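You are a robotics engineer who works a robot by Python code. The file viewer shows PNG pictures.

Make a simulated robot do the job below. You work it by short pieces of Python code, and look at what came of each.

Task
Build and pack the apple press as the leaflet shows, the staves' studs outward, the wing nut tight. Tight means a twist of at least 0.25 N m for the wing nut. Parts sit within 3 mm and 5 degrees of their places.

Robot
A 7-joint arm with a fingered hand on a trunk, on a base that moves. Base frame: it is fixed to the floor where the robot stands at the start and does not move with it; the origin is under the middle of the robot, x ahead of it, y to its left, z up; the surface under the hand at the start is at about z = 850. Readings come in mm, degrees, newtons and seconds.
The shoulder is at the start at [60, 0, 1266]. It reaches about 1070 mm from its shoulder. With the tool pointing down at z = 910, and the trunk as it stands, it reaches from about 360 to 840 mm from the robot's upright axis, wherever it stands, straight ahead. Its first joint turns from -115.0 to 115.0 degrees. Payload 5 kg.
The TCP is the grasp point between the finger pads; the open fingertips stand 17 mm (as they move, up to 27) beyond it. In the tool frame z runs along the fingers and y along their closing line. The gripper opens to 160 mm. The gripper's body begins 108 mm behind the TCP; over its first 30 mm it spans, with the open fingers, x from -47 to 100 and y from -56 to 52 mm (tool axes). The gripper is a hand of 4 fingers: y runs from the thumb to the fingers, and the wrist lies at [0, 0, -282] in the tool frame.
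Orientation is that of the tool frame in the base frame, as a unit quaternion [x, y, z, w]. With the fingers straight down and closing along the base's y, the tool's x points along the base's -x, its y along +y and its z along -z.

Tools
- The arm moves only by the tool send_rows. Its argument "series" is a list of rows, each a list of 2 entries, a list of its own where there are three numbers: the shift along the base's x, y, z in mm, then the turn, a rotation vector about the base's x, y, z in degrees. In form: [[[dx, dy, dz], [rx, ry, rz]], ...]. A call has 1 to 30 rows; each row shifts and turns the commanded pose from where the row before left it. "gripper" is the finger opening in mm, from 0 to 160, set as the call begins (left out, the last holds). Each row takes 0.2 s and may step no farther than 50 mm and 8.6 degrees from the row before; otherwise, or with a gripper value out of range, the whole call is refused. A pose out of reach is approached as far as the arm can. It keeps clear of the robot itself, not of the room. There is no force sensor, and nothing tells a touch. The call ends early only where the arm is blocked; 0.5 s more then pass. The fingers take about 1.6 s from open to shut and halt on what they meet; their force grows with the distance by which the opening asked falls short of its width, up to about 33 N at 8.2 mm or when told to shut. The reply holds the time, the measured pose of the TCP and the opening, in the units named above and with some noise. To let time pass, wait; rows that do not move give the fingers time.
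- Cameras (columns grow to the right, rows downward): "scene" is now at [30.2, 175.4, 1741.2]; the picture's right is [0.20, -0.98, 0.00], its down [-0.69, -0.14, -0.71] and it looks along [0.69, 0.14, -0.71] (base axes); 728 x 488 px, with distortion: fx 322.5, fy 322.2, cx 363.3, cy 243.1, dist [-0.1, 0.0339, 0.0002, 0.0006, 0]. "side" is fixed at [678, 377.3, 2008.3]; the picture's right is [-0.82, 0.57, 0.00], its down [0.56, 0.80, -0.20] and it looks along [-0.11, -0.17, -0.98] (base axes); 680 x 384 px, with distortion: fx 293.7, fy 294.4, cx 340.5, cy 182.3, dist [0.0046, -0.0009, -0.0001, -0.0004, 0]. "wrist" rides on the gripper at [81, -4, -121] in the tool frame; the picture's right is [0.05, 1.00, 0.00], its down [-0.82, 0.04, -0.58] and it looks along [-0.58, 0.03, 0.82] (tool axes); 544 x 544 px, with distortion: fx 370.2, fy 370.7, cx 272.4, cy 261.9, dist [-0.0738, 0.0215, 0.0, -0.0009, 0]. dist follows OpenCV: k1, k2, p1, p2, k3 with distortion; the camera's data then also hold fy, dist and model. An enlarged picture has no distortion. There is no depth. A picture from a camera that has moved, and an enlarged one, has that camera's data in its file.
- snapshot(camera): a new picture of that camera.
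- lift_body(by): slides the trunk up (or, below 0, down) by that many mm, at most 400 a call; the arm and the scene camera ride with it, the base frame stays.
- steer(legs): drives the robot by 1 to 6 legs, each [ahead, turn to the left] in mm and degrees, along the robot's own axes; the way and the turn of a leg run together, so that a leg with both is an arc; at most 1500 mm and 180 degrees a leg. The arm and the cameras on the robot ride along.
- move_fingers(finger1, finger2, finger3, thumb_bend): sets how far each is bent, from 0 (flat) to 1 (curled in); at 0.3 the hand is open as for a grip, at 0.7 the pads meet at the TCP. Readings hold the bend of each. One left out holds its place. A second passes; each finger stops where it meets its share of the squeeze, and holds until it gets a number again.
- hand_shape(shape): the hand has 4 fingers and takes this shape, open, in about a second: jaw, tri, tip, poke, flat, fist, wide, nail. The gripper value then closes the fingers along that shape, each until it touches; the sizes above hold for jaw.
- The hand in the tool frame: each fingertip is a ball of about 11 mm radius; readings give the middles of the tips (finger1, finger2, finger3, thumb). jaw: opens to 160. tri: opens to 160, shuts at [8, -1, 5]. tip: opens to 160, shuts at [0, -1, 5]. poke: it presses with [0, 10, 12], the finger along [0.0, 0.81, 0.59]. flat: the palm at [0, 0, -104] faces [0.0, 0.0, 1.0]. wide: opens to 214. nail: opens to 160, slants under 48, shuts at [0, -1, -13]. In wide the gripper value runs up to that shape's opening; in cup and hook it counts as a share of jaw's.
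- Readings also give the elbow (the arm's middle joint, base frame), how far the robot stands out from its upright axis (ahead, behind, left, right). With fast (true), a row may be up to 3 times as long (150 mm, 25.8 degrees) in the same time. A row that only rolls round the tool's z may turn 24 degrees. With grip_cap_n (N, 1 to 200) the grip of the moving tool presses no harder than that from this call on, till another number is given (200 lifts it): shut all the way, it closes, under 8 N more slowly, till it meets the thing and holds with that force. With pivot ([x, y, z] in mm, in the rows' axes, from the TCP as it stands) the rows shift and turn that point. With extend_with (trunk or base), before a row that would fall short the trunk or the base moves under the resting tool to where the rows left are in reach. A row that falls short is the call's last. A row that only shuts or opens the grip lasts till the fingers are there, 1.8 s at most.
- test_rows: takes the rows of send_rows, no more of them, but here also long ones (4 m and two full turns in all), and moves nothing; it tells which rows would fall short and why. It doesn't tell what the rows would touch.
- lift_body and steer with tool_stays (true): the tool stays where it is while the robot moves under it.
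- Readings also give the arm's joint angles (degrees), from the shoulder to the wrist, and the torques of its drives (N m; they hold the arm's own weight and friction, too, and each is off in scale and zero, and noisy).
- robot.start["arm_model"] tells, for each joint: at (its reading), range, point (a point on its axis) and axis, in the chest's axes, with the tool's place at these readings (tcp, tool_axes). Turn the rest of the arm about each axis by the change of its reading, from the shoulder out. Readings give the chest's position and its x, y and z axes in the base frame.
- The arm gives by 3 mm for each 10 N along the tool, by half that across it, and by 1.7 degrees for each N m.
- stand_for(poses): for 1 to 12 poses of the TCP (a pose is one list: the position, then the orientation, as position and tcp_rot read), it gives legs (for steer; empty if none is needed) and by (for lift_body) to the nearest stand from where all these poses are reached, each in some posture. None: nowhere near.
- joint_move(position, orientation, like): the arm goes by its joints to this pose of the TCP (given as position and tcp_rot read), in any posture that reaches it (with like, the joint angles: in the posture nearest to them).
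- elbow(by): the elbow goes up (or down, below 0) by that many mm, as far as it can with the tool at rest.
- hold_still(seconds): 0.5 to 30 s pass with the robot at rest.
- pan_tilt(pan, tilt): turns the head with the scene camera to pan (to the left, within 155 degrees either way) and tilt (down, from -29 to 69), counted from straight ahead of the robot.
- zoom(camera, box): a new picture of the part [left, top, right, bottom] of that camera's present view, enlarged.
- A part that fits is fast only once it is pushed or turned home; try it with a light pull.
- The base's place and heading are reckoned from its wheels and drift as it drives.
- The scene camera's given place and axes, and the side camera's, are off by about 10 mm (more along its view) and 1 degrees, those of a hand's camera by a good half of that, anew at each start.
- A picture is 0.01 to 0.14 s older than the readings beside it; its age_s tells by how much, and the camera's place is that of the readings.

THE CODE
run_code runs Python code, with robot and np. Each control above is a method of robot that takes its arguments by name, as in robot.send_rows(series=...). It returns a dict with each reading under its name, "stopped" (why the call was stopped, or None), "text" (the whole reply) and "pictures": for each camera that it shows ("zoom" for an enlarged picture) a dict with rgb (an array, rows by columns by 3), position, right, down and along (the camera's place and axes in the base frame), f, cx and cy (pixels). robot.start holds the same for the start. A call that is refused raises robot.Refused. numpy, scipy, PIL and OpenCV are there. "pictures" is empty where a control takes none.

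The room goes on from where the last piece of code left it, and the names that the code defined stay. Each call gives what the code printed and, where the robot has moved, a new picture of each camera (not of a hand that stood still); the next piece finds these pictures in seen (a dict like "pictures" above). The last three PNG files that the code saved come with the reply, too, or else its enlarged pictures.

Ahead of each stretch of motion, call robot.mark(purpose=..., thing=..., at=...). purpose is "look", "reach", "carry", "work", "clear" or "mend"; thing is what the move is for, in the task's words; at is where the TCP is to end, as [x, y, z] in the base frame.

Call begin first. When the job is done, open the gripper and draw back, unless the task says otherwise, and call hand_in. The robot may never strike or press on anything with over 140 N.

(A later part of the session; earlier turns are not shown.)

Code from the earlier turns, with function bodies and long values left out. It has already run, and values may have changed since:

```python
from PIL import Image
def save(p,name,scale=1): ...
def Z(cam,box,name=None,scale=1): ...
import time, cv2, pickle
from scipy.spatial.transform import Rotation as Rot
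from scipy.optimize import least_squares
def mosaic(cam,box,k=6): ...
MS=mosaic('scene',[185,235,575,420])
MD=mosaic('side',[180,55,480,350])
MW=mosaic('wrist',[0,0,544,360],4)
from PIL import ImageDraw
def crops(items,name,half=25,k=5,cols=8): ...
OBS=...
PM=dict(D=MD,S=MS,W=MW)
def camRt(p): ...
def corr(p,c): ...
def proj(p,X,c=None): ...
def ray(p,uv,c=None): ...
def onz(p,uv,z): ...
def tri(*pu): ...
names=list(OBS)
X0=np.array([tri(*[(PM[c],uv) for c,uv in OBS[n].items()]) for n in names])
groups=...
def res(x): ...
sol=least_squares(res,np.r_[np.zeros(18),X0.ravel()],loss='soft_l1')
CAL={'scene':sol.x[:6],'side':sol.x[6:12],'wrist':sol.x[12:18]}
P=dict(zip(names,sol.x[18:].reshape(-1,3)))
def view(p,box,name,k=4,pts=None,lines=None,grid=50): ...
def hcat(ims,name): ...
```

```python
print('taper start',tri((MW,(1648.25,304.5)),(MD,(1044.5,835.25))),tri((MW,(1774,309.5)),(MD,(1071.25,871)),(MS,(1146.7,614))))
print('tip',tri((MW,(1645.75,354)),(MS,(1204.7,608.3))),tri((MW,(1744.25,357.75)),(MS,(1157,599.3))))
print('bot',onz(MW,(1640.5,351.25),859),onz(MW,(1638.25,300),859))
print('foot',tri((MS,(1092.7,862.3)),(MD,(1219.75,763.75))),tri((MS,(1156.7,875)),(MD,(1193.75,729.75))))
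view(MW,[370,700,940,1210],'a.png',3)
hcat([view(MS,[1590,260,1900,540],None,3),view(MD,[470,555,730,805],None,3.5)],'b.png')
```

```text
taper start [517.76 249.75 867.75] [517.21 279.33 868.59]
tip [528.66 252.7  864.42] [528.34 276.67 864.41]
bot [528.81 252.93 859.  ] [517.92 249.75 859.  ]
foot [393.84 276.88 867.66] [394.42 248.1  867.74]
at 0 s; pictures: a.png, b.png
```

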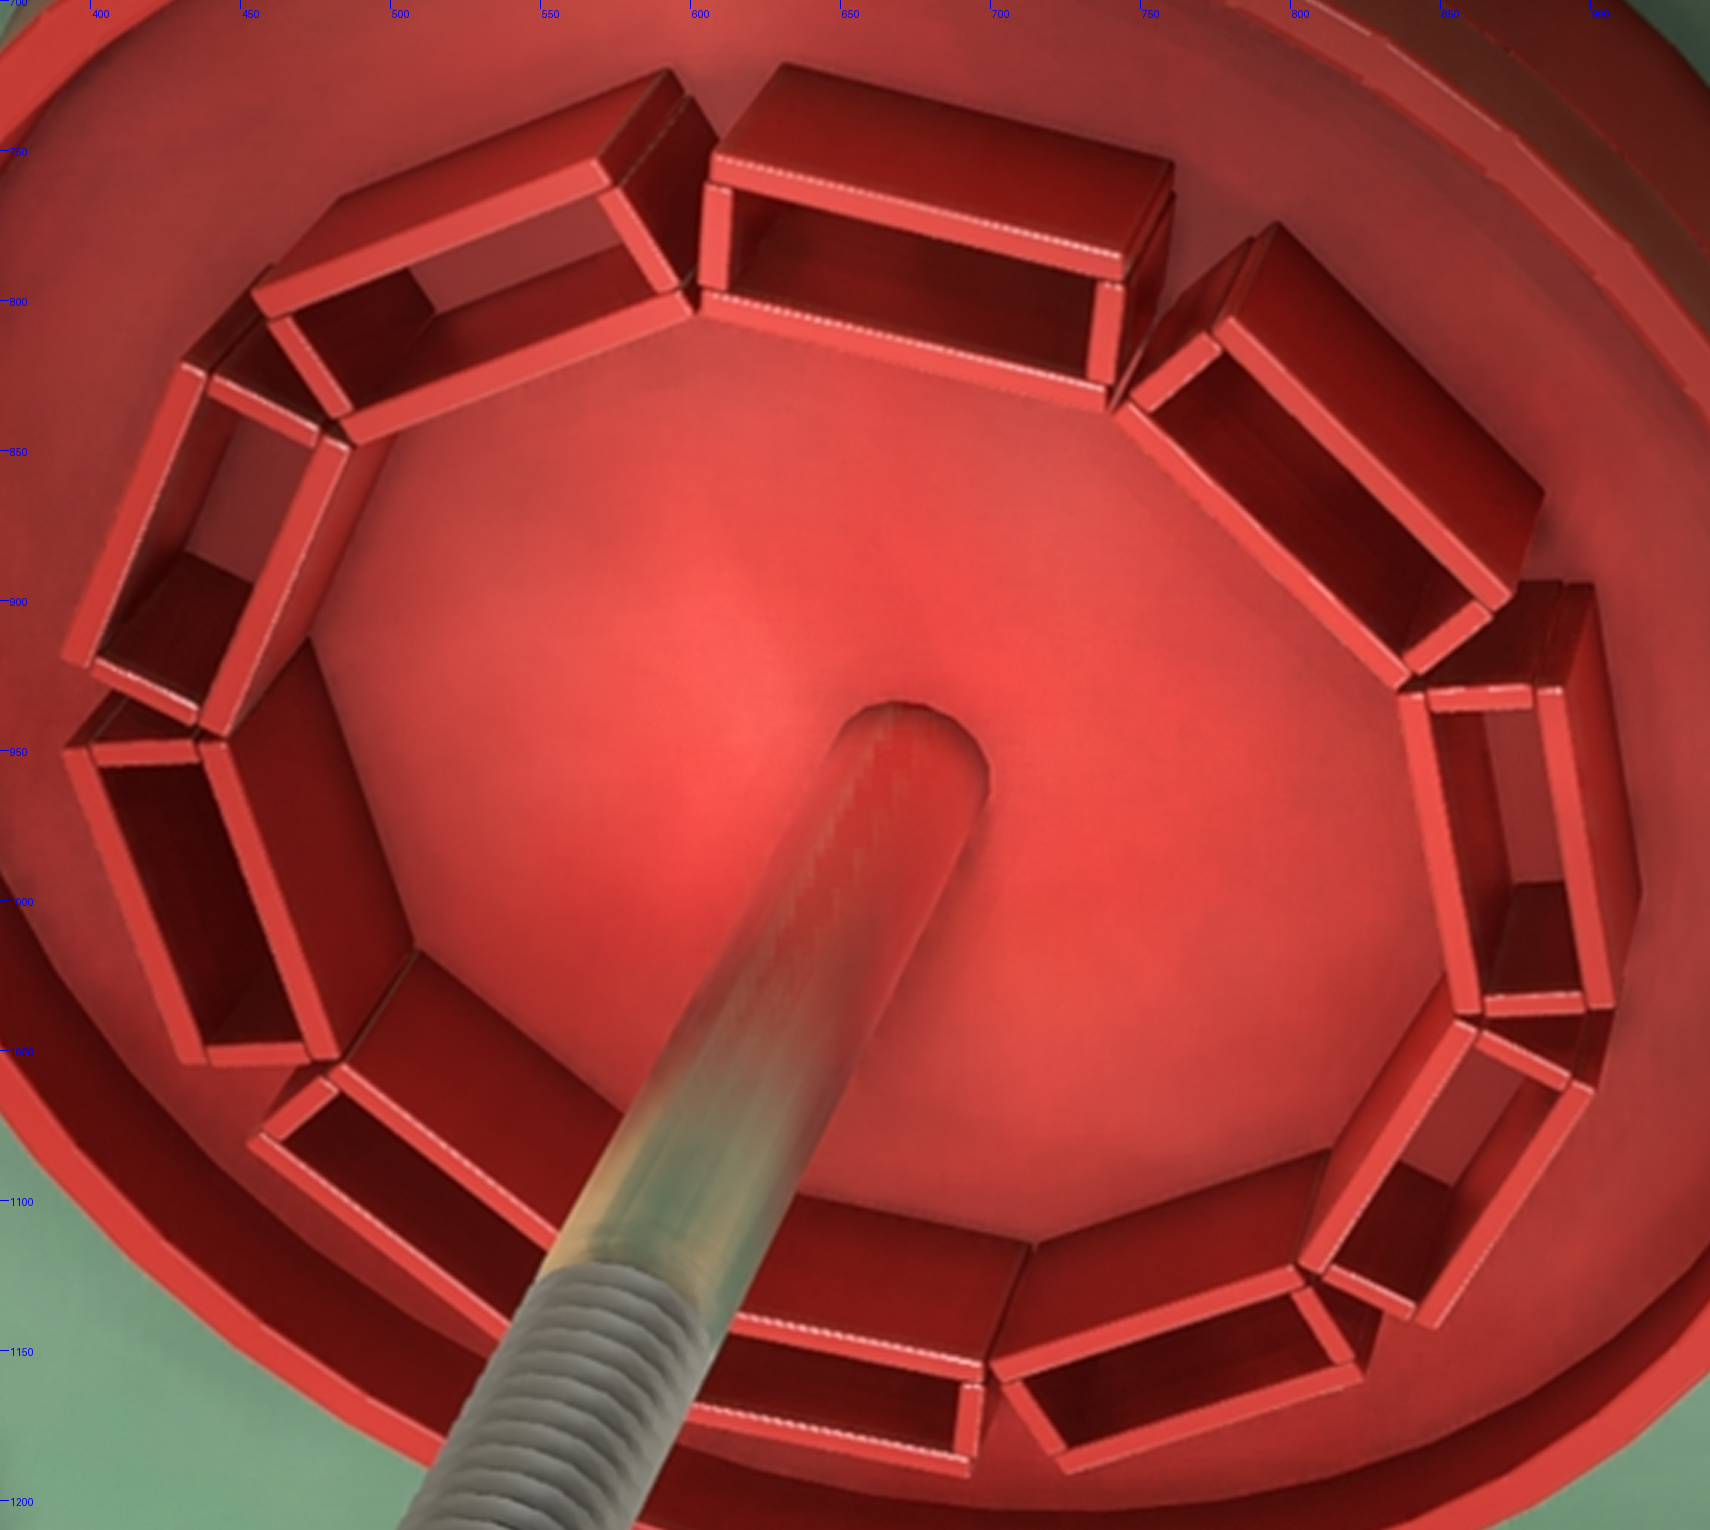

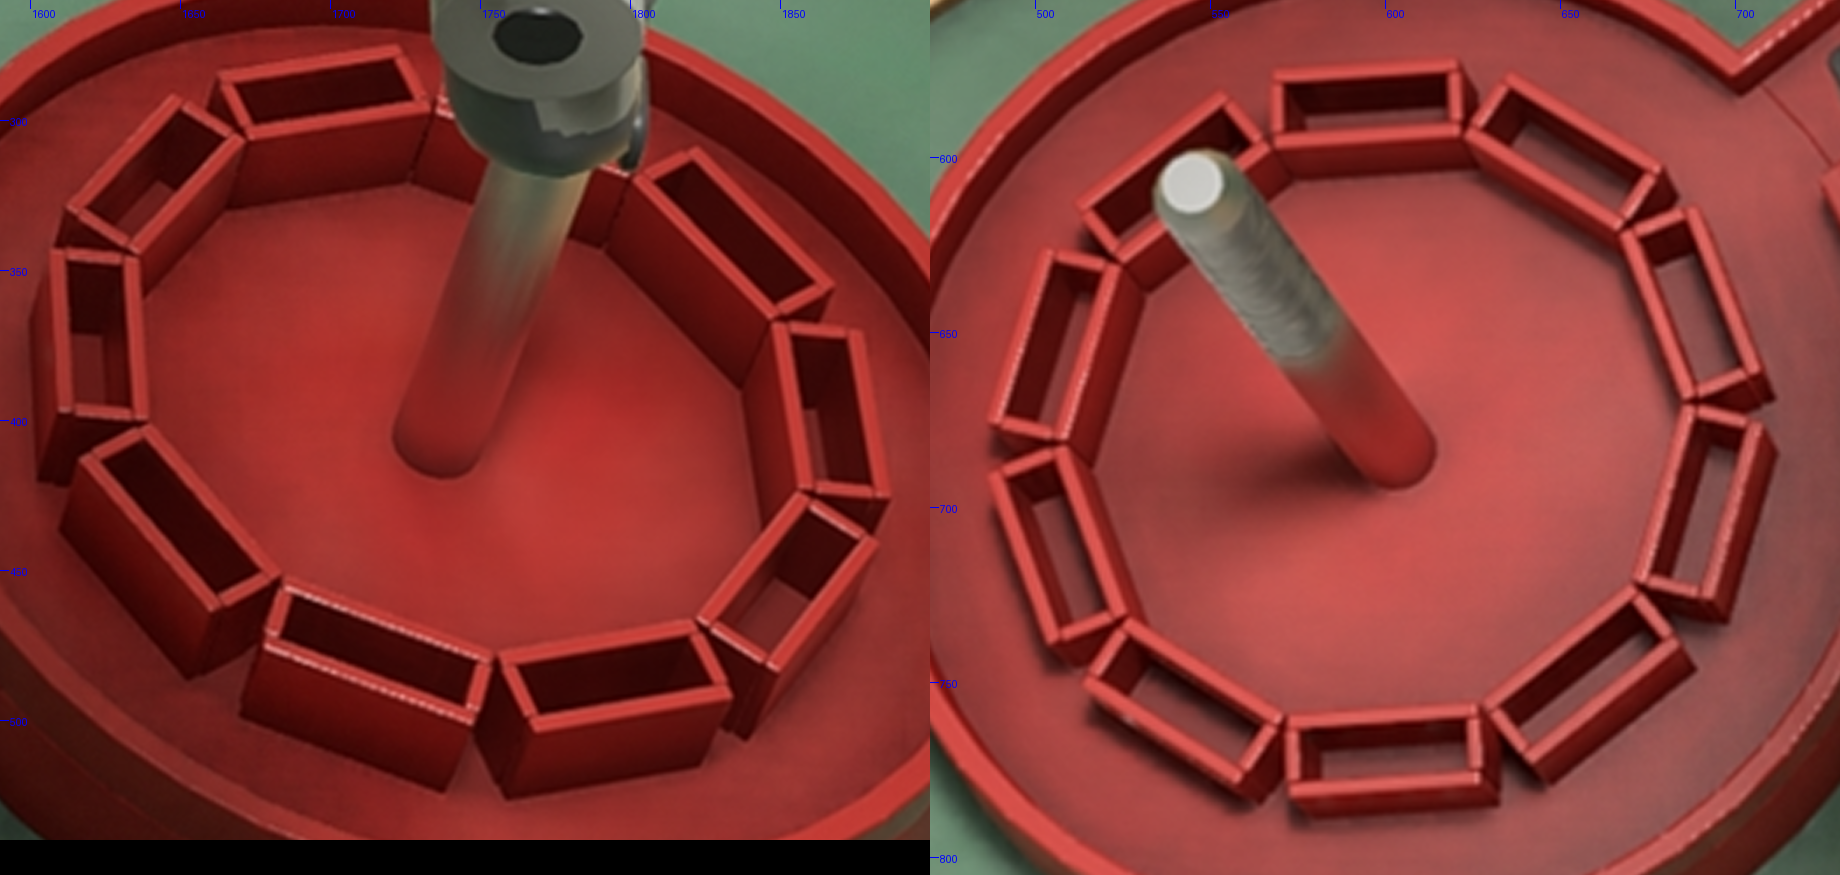

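```python
cw=lambda a:(370+a[0]/3,700+a[1]/3)
cs=lambda a:(1590+a[0]/3,260+a[1]/3)
cd=lambda a:(470+(a[0]-930)/3.5,555+a[1]/3.5)
topW=[(713,150),(1124,254),(1231,313),(1512,596),(1561,687),(1614,1007),(1594,1090),(1434,1329),(1361,1379),(1067,1473),(969,1476),(248,1143),(183,1063),(63,750),(62,657),(184,364),(251,293),(596,155)]
botW=[(783,62),(1173,160),(1278,221),(1545,493),(1594,584),(1642,891),(340,197),(671,67)]
topS=[(218,74),(399,44),(697,147),(834,288),(862,330),(890,497),(877,541),(773,672),(731,695),(533,730),(473,724),(265,647),(214,611),(79,459),(57,412),(52,249),(66,209),(175,95)]
botS=[(700,766),(506,800),(445,793),(240,714),(189,679),(59,527)]
topD=[(1273,66),(1459,60),(1509,74),(1663,170),(1697,207),(1761,393),(1762,424),(1713,600),(1677,643),(1533,761),(1483,785),(1288,794),(1240,785),(1084,683),(1053,645),(989,476),(988,424),(1051,250),(1076,205),(1224,93)]
def sock(q,k,r,t,z):
    a=np.radians(q[2]+36*k);return np.array([q[0]+r*np.cos(a)-t*np.sin(a),q[1]+r*np.sin(a)+t*np.cos(a),z])
def resb(q):
    r=[]
    for p,L,z in((MW,map(cw,topW),q[3]),(MW,map(cw,botW),q[4]),(MS,map(cs,topS),q[3]),(MS,map(cs,botS),q[4]),(MD,map(cd,topD),q[3])):
        C=proj(p,np.array([sock(q,k,q[5],s*q[6],z) for k in range(10) for s in(-1,1)]))
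        for uv in L: d=C-uv;r+=list(d[np.argmin((d**2).sum(1))])
    return np.array(r)
best=min((least_squares(resb,[701,-.5,a,895,873,72,18]) for a in range(0,36,4)),key=lambda s:s.cost);qb=best.x
print(qb,np.sqrt(np.mean(best.fun**2)))
def loc(X):
    d=X[:2]-qb[:2];a=np.degrees(np.arctan2(d[1],d[0]));k=round((a-qb[2])/36);b=np.radians(qb[2]+36*k)
    return k%10,round(d@[np.cos(b),np.sin(b)],2),round(d@[-np.sin(b),np.cos(b)],2)
for a in [(733,190),(1098,280),(1088,384),(727,290),(290,315),(598,193),(660,290),(353,408),(1108,412),(698,315),(1435,712),(1533,709),(1580,992),(1483,996)]: print(a,loc(onz(MW,cw(a),qb[3])))
def circ(c,r,z,n=72): a=np.linspace(0,2*np.pi,n+1);return np.c_[c[0]+r*np.cos(a),c[1]+r*np.sin(a),np.full(n+1,z)]
def rad(p,uv,c,z): return np.linalg.norm(onz(p,uv,z)[:2]-c[:2])
print('mat',[rad(MD,uv,P['matR'],877.9) for uv in[(1104,1314),(1272,1314),(1188,1227),(1188,1402)]],'hole',rad(MD,(1188+14,1313),P['matR'],877.9))
print('plate',[rad(MD,uv,P['plate'],884.8) for uv in[(992,1153),(1157,1153),(1074,1069),(1074,1238)]])
print('cake',[rad(MD,uv,P['cakeN'],898.4) for uv in[(387,350),(460,278)]])
print('washer',[rad(MD,uv,P['washer'],865) for uv in[(1412,1126),(1473,1126),(1456,1126)]])
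print('spindle W',[rad(MW,uv,P['tip'],1045.4) for uv in[(430,1372),(480,1380)]],[rad(MW,uv,qb,qb[4]) for uv in[(670,934),(700,960)]])
```

```text
[701.55  -0.88   5.24 893.52 872.21  72.41  -5.06] 0.762233378165984
(733, 190) (5, np.float64(69.07), np.float64(-5.91))
(1098, 280) (4, np.float64(69.08), np.float64(6.02))
(1088, 384) (4, np.float64(59.51), np.float64(2.66))
(727, 290) (5, np.float64(59.97), np.float64(-3.06))
(290, 315) (6, np.float64(69.15), np.float64(-5.87))
(598, 193) (5, np.float64(69.33), np.float64(5.82))
(660, 290) (5, np.float64(60.24), np.float64(2.81))
(353, 408) (6, np.float64(60.19), np.float64(-2.89))
(1108, 412) (4, np.float64(58.0), np.float64(0.05))
(698, 315) (5, np.float64(57.77), np.float64(0.08))
(1435, 712) (3, np.float64(60.23), np.float64(-3.26))
(1533, 709) (3, np.float64(68.92), np.float64(-6.2))
(1580, 992) (2, np.float64(68.96), np.float64(5.85))
(1483, 996) (2, np.float64(59.95), np.float64(2.9))
mat [np.float64(51.992316772296526), np.float64(51.80003869265501), np.float64(51.50640639375097), np.float64(52.105449390631186)] hole 8.565072936806327
plate [np.float64(51.46309093288442), np.float64(51.73436792156354), np.float64(51.30176605590842), np.float64(51.88356373732798)]
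cake [np.float64(47.48931291751681), np.float64(48.1760104402012)]
washer [np.float64(19.637583010558767), np.float64(19.339556890430202), np.float64(8.477176516948616)]
spindle W [np.float64(4.872612780868901), np.float64(4.906913274176524)] [np.float64(7.678675973932165), np.float64(7.616733979719073)]
at 0 s; pictures: none, as the robot has not moved
```

```python
def ZZ(cam,box):
    p=dict(robot.zoom(camera=cam,box=[float(b) for b in box])['pictures']['zoom']);p['cam']=cam;return p
u1=ZZ('scene',[170,330,410,488]);u2=ZZ('scene',[340,340,560,488]);u3=ZZ('side',[320,0,560,240])
save(u1,'a.png',2);save(u2,'b.png',2);save(u3,'c.png',2.5)
```

```text
at 0 s; pictures: a.png, b.png, c.png
```

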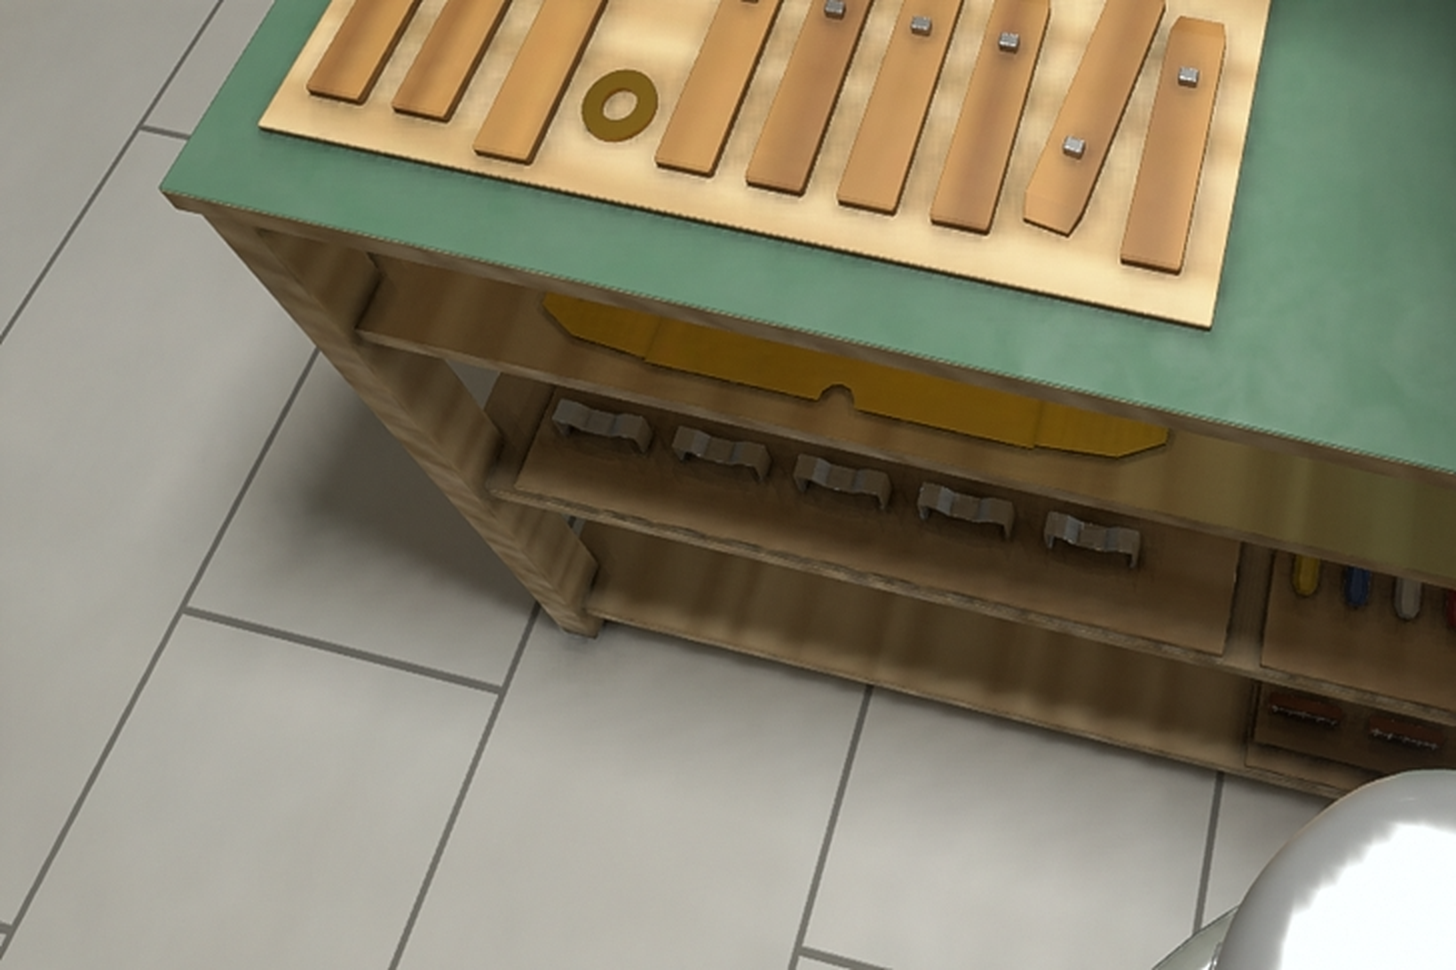

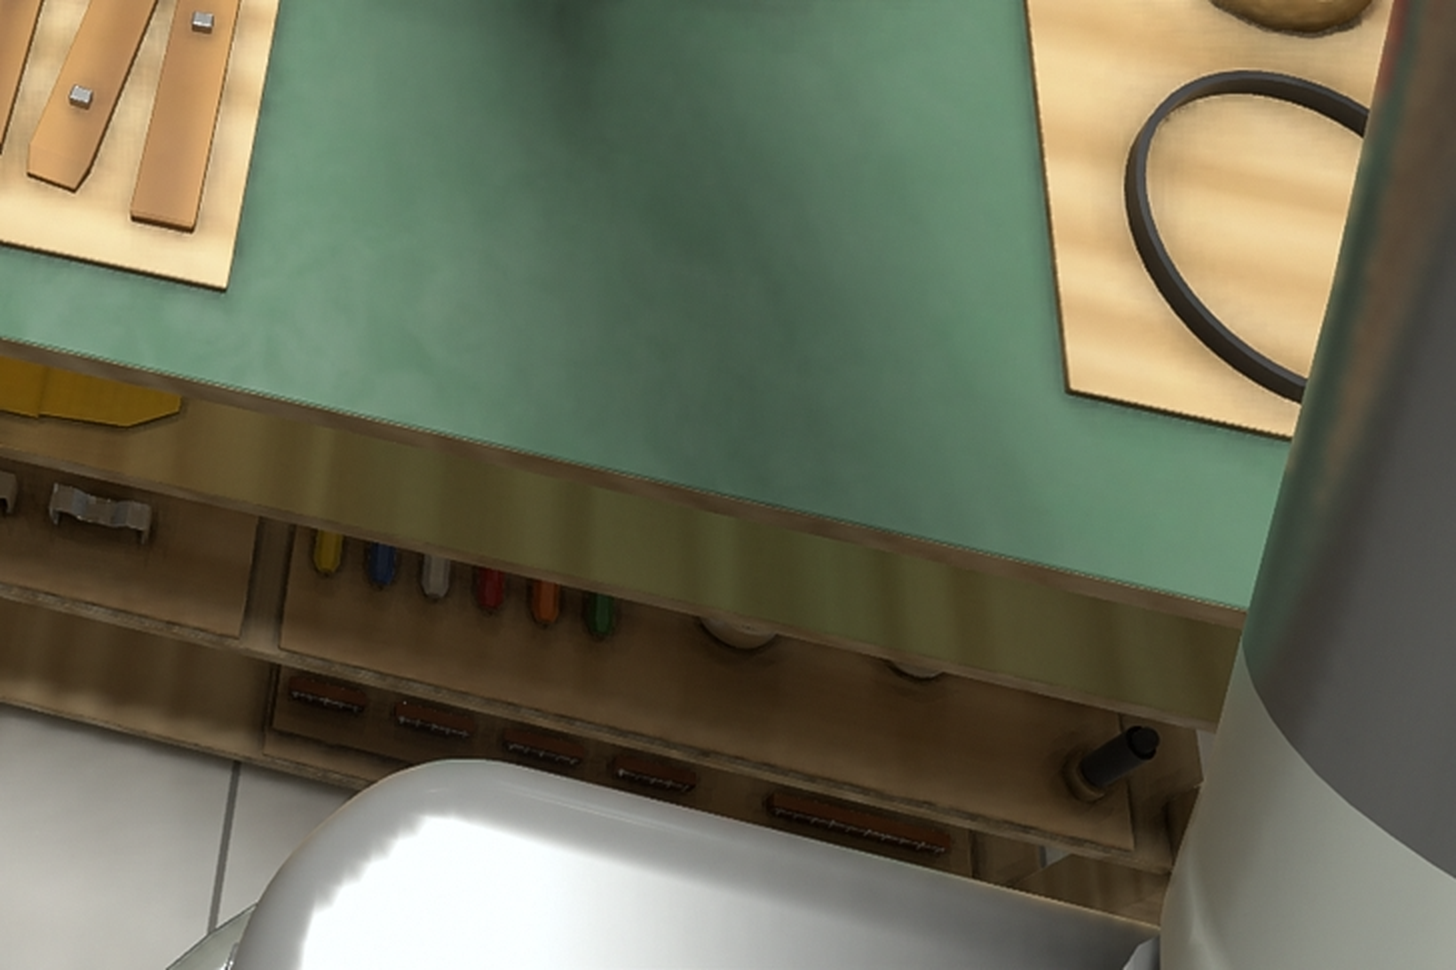

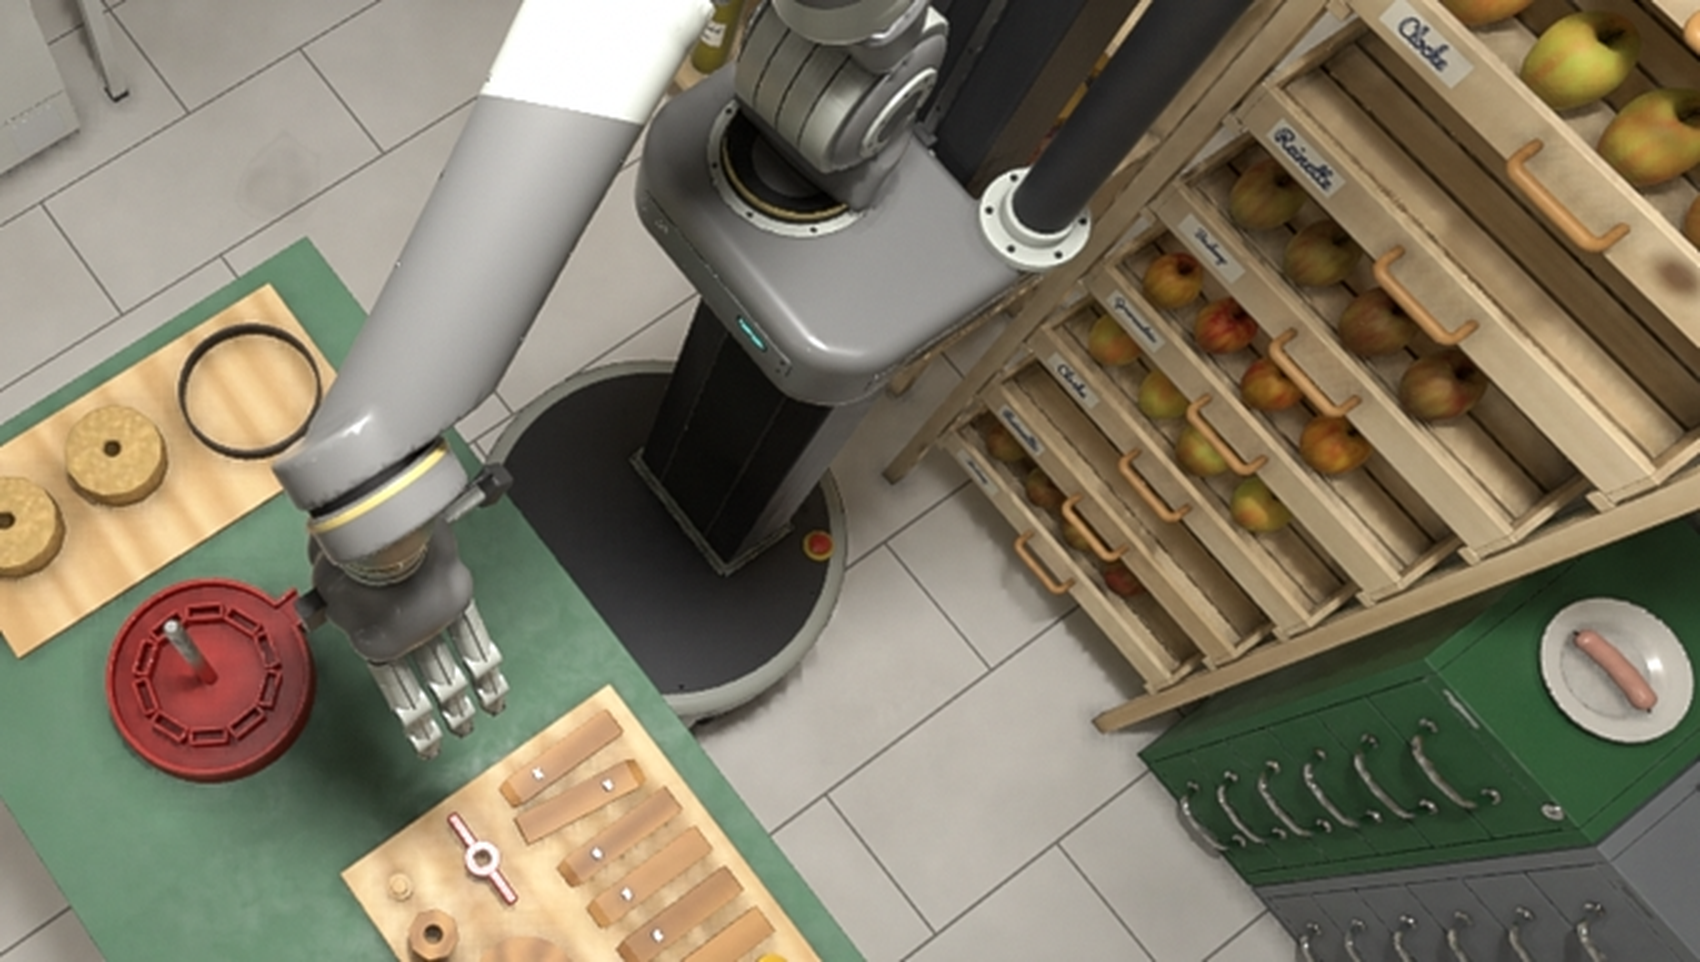

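```python
print('leg foot',onz(u1,(566/2,632/2),0),onz(u1,(596/2,637/2),0))
for z in (40,70,100): print('shelf edge',z,onz(u1,(603/2,617/2),z),onz(u1,(1300/2,787/2),z))
print('rack legs',onz(u3,(1103/2.5,730/2.5),0),onz(u3,(893/2.5,482/2.5),0),onz(u3,(1140/2.5,755/2.5),0))
print('table near right',onz(MD,(748,26),850))
for z in (200,250,300): print('base rim',z,[onz(MD,uv,z)[:2] for uv in[(1553,510),(1400,728),(1200,212),(1015,360)]])
L0=dict(robot.start['pictures']['scene']);L0['cam']='scene'
lf=ZZ('scene',[240,172,380,288])
print('leaflet top',tri((lf,(618,97)),(MD,(577,1301))),'bottom r',tri((MS,(1133,284)),(MD,(860,1124))),'bottom l',tri((MS,(450,176)),(MD,(1256,1698))))
for z in (868,872,876): print('hoop',z,[onz(MD,uv,z)[:2] for uv in[(556,258),(663,156),(769,248),(663,346)]],[onz(MS,uv,z)[:2] for uv in[(2240,715),(2118,820),(2290,1035)]])
hcat([view(MS,[1040,270,1250,420],None,4),view(MW,[1560,780,1960,1020],None,2.5)],'a.png')
hcat([view(MS,[590,250,1030,490],None,2.5),view(MS,[2080,250,2400,700],None,2)],'b.png')
```

```text
leg foot [333.87 754.45   0.  ] [335.93 728.23  -0.  ]
shelf edge 40 [343.85 716.24  40.  ] [353.48 134.37  40.  ]
shelf edge 70 [338.6  706.76  70.  ] [348.06 135.23  70.  ]
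shelf edge 100 [333.35 697.29 100.  ] [342.64 136.09 100.  ]
rack legs [-510.58  672.27    0.  ] [-502.57  103.6     0.  ] [-533.99  742.41    0.  ]
table near right [ 345.   -374.65  850.  ]
base rim 200 [array([-237.08,  195.23]), array([ 48.81, 293.65]), array([-131.49, -309.19]), array([ 143.65, -280.57])]
base rim 250 [array([-211.87,  200.32]), array([ 66.14, 296.03]), array([-109.19, -290.19]), array([ 158.37, -262.36])]
base rim 300 [array([-186.65,  205.42]), array([ 83.48, 298.42]), array([ -86.89, -271.18]), array([ 173.08, -244.14])]
leaflet top [ 873.39  336.64 1115.4 ] bottom r [722.6  333.69 858.8 ] bottom l [715.47 751.59 856.2 ]
hoop 868 [array([ 563.26, -285.48]), array([ 457.84, -309.76]), array([ 434.85, -206.32]), array([ 537.14, -185.84])] [array([ 578.57, -235.06]), array([ 513.02, -171.94]), array([ 432.15, -230.25])]
hoop 872 [array([ 563.66, -283.15]), array([ 458.61, -307.35]), array([ 435.7 , -204.27]), array([ 537.63, -183.87])] [array([ 576.1 , -233.12]), array([ 510.86, -170.3 ]), array([ 430.37, -228.33])]
hoop 876 [array([ 564.06, -280.83]), array([ 459.38, -304.94]), array([ 436.55, -202.22]), array([ 538.12, -181.89])] [array([ 573.64, -231.18]), array([ 508.71, -168.65]), array([ 428.59, -226.41])]
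at 0 s; pictures: a.png, b.png
```

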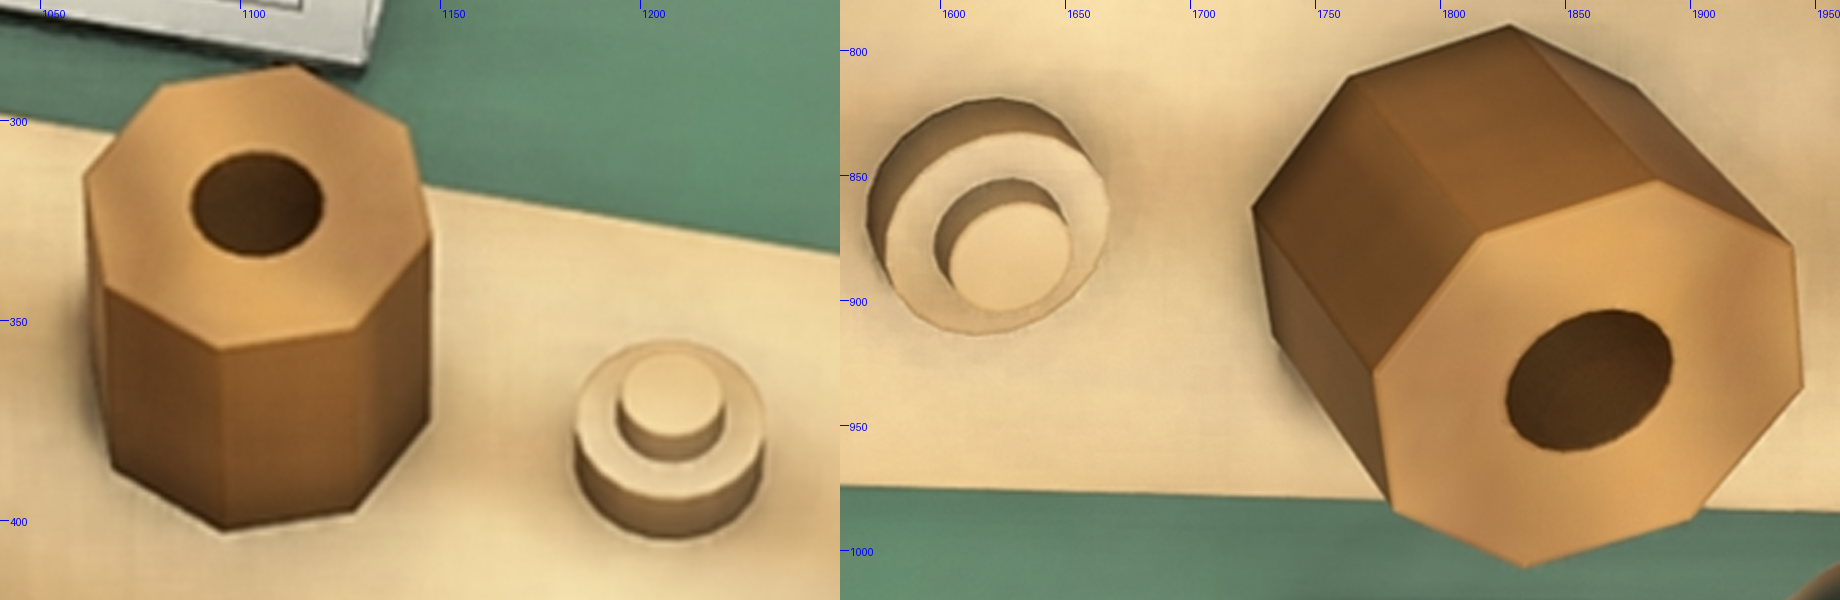

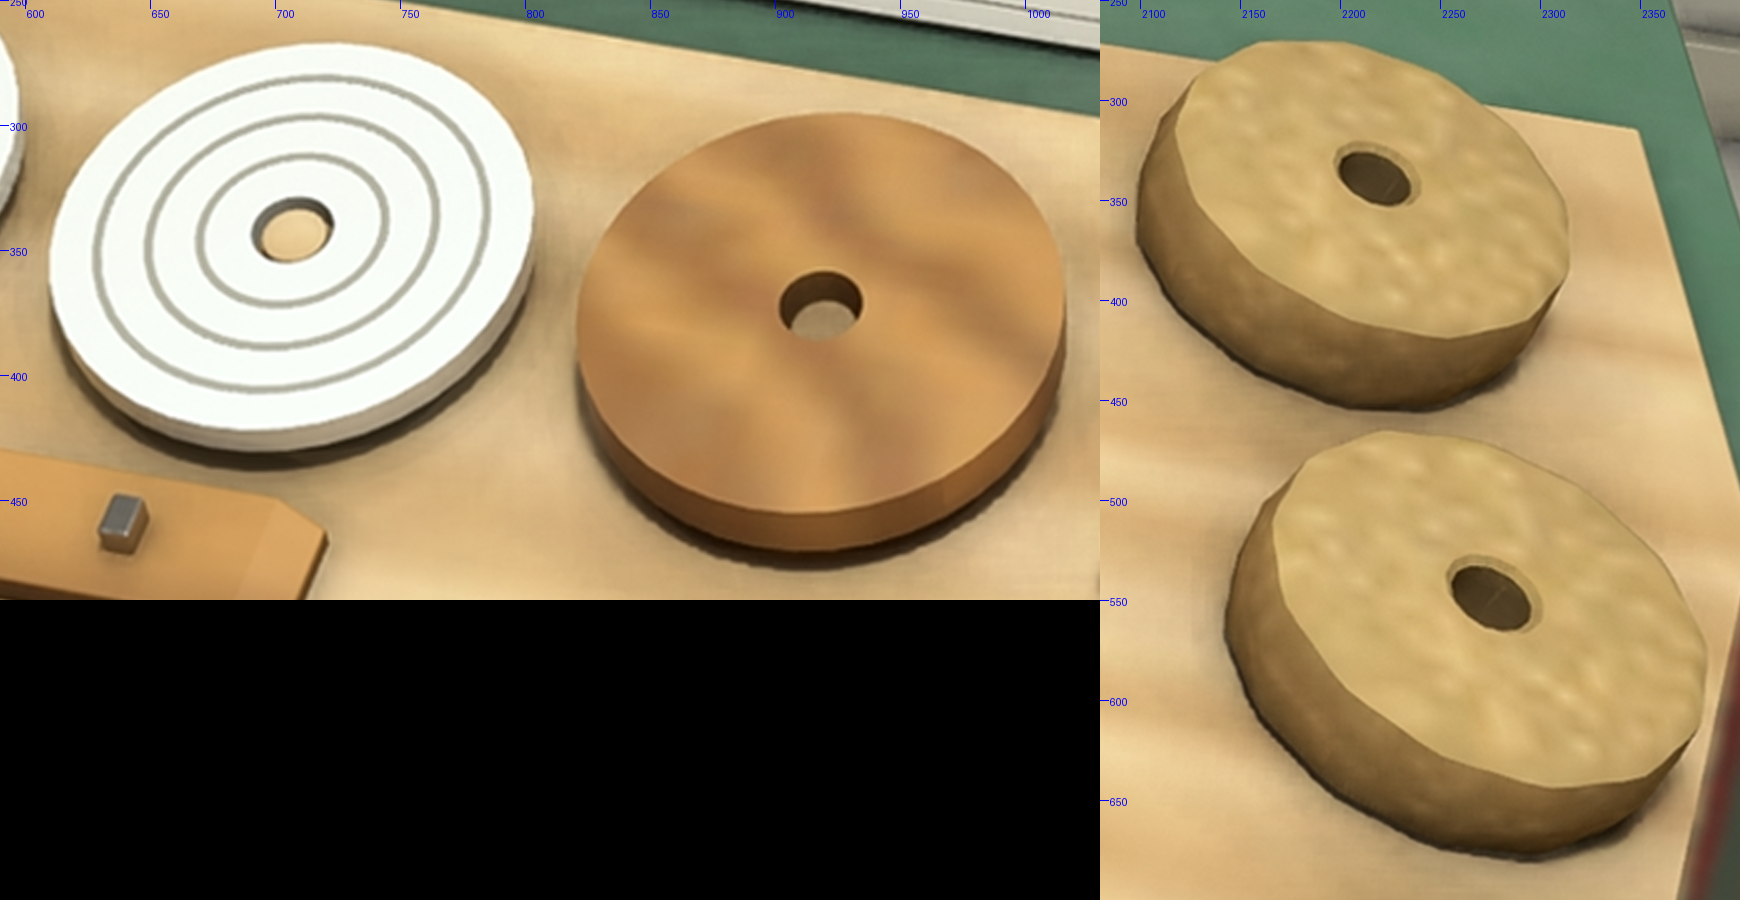

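```python
def zdown(p,uvtop,ztop,uvbot):
    A=onz(p,uvtop,ztop);t,d=ray(p,uvbot);s=((A-t)[:2]@d[:2])/(d[:2]@d[:2]);return (t+s*d)[2]
c1=lambda a:(1040+a[0]/4,270+a[1]/4);c2=lambda a:(590+a[0]/2.5,250+a[1]/2.5);c3=lambda a:(2080+(a[0]-1100)/2,250+a[1]/2)
print('block bottom',zdown(MS,c1((220,350)),900.85,c1((223,533))))
print('peg shoulder',zdown(MS,c1((671,436)),874.6,c1((670,462))),'base',zdown(MS,c1((668,498)),868.5,c1((668,541))))
print('mat bottom',zdown(MS,c2((265,430)),877.9,c2((270,451))),'plate bottom',zdown(MS,c2((815,513)),884.8,c2((817,551))))
print('cake bottom',zdown(MS,c3((1555,787)),900,c3((1530,855))))
cwb=lambda a:(1560+(a[0]-840)/2.5,780+a[1]/2.5)
BV=np.array([onz(MW,cwb(a),900.85) for a in[(1478,237),(1658,180),(1793,245),(1803,388),(1692,518),(1525,568),(1393,510),(1373,372)]])
print(BV.mean(0),np.linalg.norm(BV-BV.mean(0),axis=1),np.degrees(np.arctan2(*(BV-BV.mean(0))[:,1::-1].T)))
AM=robot.start['arm_model'];AX=np.array(AM['axis']);AX/=np.linalg.norm(AX,axis=1)[:,None];PT=np.array(AM['point']);AT=np.array(AM['at']);RNG=np.array(AM['range'])
def fk(q):
    R=np.eye(3);t=np.zeros(3);ax=[];pt=[]
    for i in range(7):
        ax.append(R@AX[i]);pt.append(R@PT[i]+t)
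        Ri=Rot.from_rotvec(AX[i]*np.radians(q[i]-AT[i])).as_matrix();t=t+R@(PT[i]-Ri@PT[i]);R=R@Ri
    return R@np.array(AM['tcp'])+t,R@np.array(AM['tool_axes']).T,np.array(ax),np.array(pt)
print(fk(AT)[:2]); print(fk(np.zeros(7))[3],fk(np.zeros(7))[2])
def Rz(a): return Rot.from_euler('z',a,degrees=True).as_matrix()
def Rst(s,n,phi):
    s=np.array(s,float);n=np.array(n,float);c,si=np.cos(np.radians(phi)),np.sin(np.radians(phi))
    z=-n*c-s*si;x=s*c-n*si;return np.stack([x,np.cross(z,x),z],1)
def hv(a): return np.array([np.cos(np.radians(a)),np.sin(np.radians(a)),0.])
UP=np.array([0,0,1.])
C0=np.array([701.5,-0.8,0])
def wr(p,R): return np.array(p)-282*R[:,2]
T={}
for i,h in enumerate([1,173,1,1,1,1,-1,1,1,-89]):
    for phi in (20,35,45): T['pick%d_%d'%(i,phi)]=wr(P['s%d'%i]+[0,0,3],Rst(hv(h),UP,phi))
for k in range(10):
    a=23.24+36*k
    for phi in (20,35,45): T['ins%d_%d'%(a,phi)]=wr(C0+78*hv(a)+[0,0,980],Rst(UP,hv(a),phi))
for sh in ([60,0,1200],[85,100,1200],[85,150,1200],[85,200,1200]):
    print(sh,{k:int(np.linalg.norm(v-sh)) for k,v in T.items() if np.linalg.norm(v-sh)>735 or np.linalg.norm(v-sh)<340})
```

```text
block bottom 859.632523569801
peg shoulder 868.6823707747343 base 858.6114460155602
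mat bottom 870.2990728630343 plate bottom 871.0434472304644
cake bottom 874.7859317621165
[662.46 334.43 900.85] [24.09 24.02 23.94 23.95 24.08 24.03 23.94 24.  ] [-133.46 -179.03  135.9    90.4    46.12    1.41  -44.1   -89.91]
(array([ 559.7,  135.6, -126.2]), array([[-1., -0.,  0.],
       [-0.,  1.,  0.],
       [-0.,  0., -1.]]))
[[ 59.9   -0.1  -99.9 ]
 [ 59.9   -0.1    0.1 ]
 [ 59.91  -0.19 116.11]
 [ 99.48  -0.18 386.93]
 [ 59.9   -0.22 512.74]
 [ 59.88  -0.18 780.03]
 [ 59.9   -0.21 850.03]] [[ 0.    0.   -1.  ]
 [-0.    1.    0.  ]
 [-0.   -0.    1.  ]
 [ 0.    1.    0.  ]
 [-0.   -0.    1.  ]
 [ 0.    0.87  0.5 ]
 [ 0.   -0.    1.  ]]
[60, 0, 1200] {'pick2_45': 735, 'pick3_45': 759, 'pick4_35': 751, 'pick4_45': 786, 'pick5_35': 781, 'pick5_45': 814, 'pick6_20': 784, 'pick6_35': 830, 'pick6_45': 860, 'pick7_20': 833, 'pick7_35': 879, 'pick7_45': 909, 'pick8_20': 870, 'pick8_35': 915, 'pick8_45': 943, 'ins23_20': 973, 'ins23_35': 935, 'ins23_45': 903, 'ins59_20': 876, 'ins59_35': 844, 'ins59_45': 818, 'ins167_20': 339, 'ins275_20': 764, 'ins275_35': 739, 'ins311_20': 913, 'ins311_35': 878, 'ins311_45': 850, 'ins347_20': 986, 'ins347_35': 947, 'ins347_45': 914}
[85, 100, 1200] {'pick1_35': 316, 'pick1_45': 309, 'pick5_45': 735, 'pick6_35': 743, 'pick6_45': 775, 'pick7_20': 741, 'pick7_35': 790, 'pick7_45': 822, 'pick8_20': 777, 'pick8_35': 824, 'pick8_45': 854, 'ins23_20': 940, 'ins23_35': 902, 'ins23_45': 871, 'ins59_20': 824, 'ins59_35': 793, 'ins59_45': 771, 'ins167_20': 308, 'ins167_35': 322, 'ins275_20': 794, 'ins275_35': 765, 'ins275_45': 744, 'ins311_20': 924, 'ins311_35': 887, 'ins311_45': 857, 'ins347_20': 975, 'ins347_35': 935, 'ins347_45': 901}
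[85, 150, 1200] {'pick1_20': 317, 'pick1_35': 281, 'pick1_45': 272, 'pick6_45': 745, 'pick7_35': 756, 'pick7_45': 789, 'pick8_20': 739, 'pick8_35': 788, 'pick8_45': 820, 'ins23_20': 939, 'ins23_35': 902, 'ins23_45': 872, 'ins59_20': 814, 'ins59_35': 785, 'ins59_45': 763, 'ins167_20': 316, 'ins167_35': 330, 'ins275_20': 823, 'ins275_35': 793, 'ins275_45': 771, 'ins311_20': 944, 'ins311_35': 907, 'ins311_45': 876, 'ins347_20': 985, 'ins347_35': 945, 'ins347_45': 912}
[85, 200, 1200] {'pick1_20': 293, 'pick1_35': 252, 'pick1_45': 241, 'pick7_45': 759, 'pick8_35': 754, 'pick8_45': 787, 'ins23_20': 942, 'ins23_35': 905, 'ins23_45': 876, 'ins59_20': 806, 'ins59_35': 779, 'ins59_45': 759, 'ins167_20': 332, 'ins275_20': 853, 'ins275_35': 823, 'ins275_45': 799, 'ins311_20': 967, 'ins311_35': 929, 'ins311_45': 898, 'ins347_20': 998, 'ins347_35': 958, 'ins347_45': 925}
at 0 s; pictures: none, as the robot has not moved
```

```python
LOG=[]
def rd(r,pr=True):
    global ST
    ST={k:v for k,v in r.items() if k not in('pictures','text')};LOG.append(ST)
    if pr: print('t',r['time'],'stop',r['stopped'],'pos',r['position'],'rot',r['tcp_rot'],'gap',r['finger_gap'],r['shape'],'\n tips',r['fingertips'],'bend',r['bend'],'\n q',r['joint angles'],'tau',r['joint torques'],'trunk',r['chest position'])
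    return r
robot.mark(purpose='reach',thing='first mat (a stand that reaches both boards and the press)',at=[488,450,1139])
r=rd(robot.steer(legs=[[-80,-36],[0,102],[135,-44]]))
print(r['text'])
r=rd(robot.pan_tilt(pan=-26,tilt=50))
```

```text
t 8.3 stop None pos [495.0, 443.9, 1138.6] rot [-0.185, 0.983, 0.0, 0.001] gap 159.9 jaw 
 tips [[29.9, 89.8, 5.7], [-0.4, 90.6, 5.7], [-29.7, 90.2, 6.2], [-0.1, -91.6, 4.2]] bend [0.3, 0.3, 0.3, 0.3] 
 q [-6.2, 20.8, 10.9, 104.5, -22.2, 64.6, -88.6] tau [-1.28, -22.0, 0.38, -11.68, 0.14, -0.2, 0.14] trunk [24.0, 114.0, 1266.1]
time: 8.3
position: [495.0, 443.9, 1138.6]
tcp_rot: [-0.185, 0.983, 0.0, 0.001]
finger_gap: 159.9
shape: jaw
bend: [0.3, 0.3, 0.3, 0.3]
fingertips: [[29.9, 89.8, 5.7], [-0.4, 90.6, 5.7], [-29.7, 90.2, 6.2], [-0.1, -91.6, 4.2]]
joint angles: [-6.2, 20.8, 10.9, 104.5, -22.2, 64.6, -88.6]
joint torques: [-1.28, -22.0, 0.38, -11.68, 0.14, -0.2, 0.14]
elbow: [231.5, 224.1, 1614.2]
trunk travel left (down, up): [-875.0, 115.0]
robot x, y, heading: [21.5, 111.3, 21.3]
stands out: [617.0, 302.0, 345.0, 345.0]
chest position: [24.0, 114.0, 1266.1]
chest axes: [[0.9316, 0.3635, 0.0005], [-0.3635, 0.9316, -0.0002], [-0.0005, 0.0001, 1.0]]
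head pan, tilt: [11.7, 44.9]
t 9.8 stop None pos [495.3, 444.2, 1138.3] rot [-0.186, 0.983, 0.0, 0.001] gap 159.9 jaw 
 tips [[29.9, 89.8, 5.7], [-0.4, 90.6, 5.7], [-29.7, 90.2, 6.2], [-0.1, -91.6, 4.2]] bend [0.3, 0.3, 0.3, 0.3] 
 q [-6.2, 20.8, 10.8, 104.5, -22.2, 64.5, -88.5] tau [-0.5, -21.51, 0.52, -12.04, 0.24, -0.09, 0.02] trunk [23.4, 113.6, 1266.0]
at 10 s; pictures: scene, wrist, side
```

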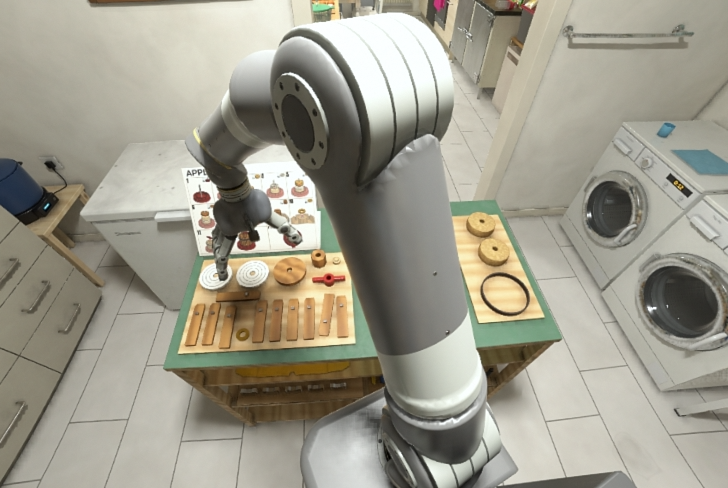

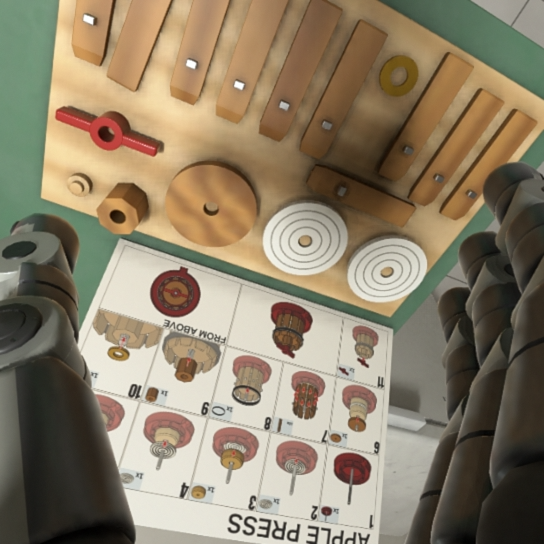

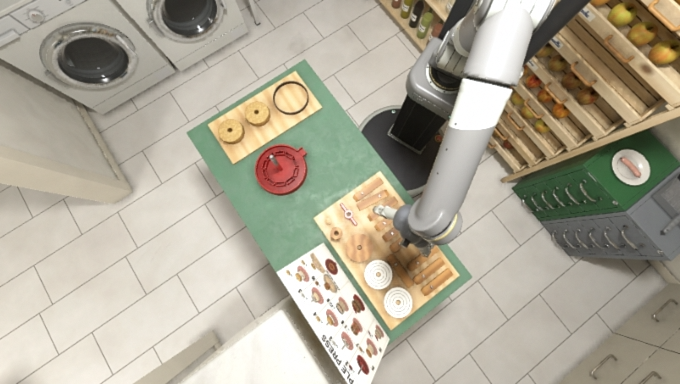

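```python
W1=mosaic('wrist',[30,0,544,335],3);W1['st']=dict(ST)
S1=mosaic('scene',[160,205,565,375],5);S1['st']=dict(ST)
MW['st']={k:v for k,v in robot.start.items() if k not in('pictures',)}
view(W1,[0,0,W1['rgb'].shape[1],W1['rgb'].shape[0]],'a.png',1,pts=list(P.values()),grid=100)
view(S1,[0,0,S1['rgb'].shape[1],S1['rgb'].shape[0]],'b.png',1,pts=list(P.values()),grid=100)
```

```text
at 10 s; pictures: a.png
```

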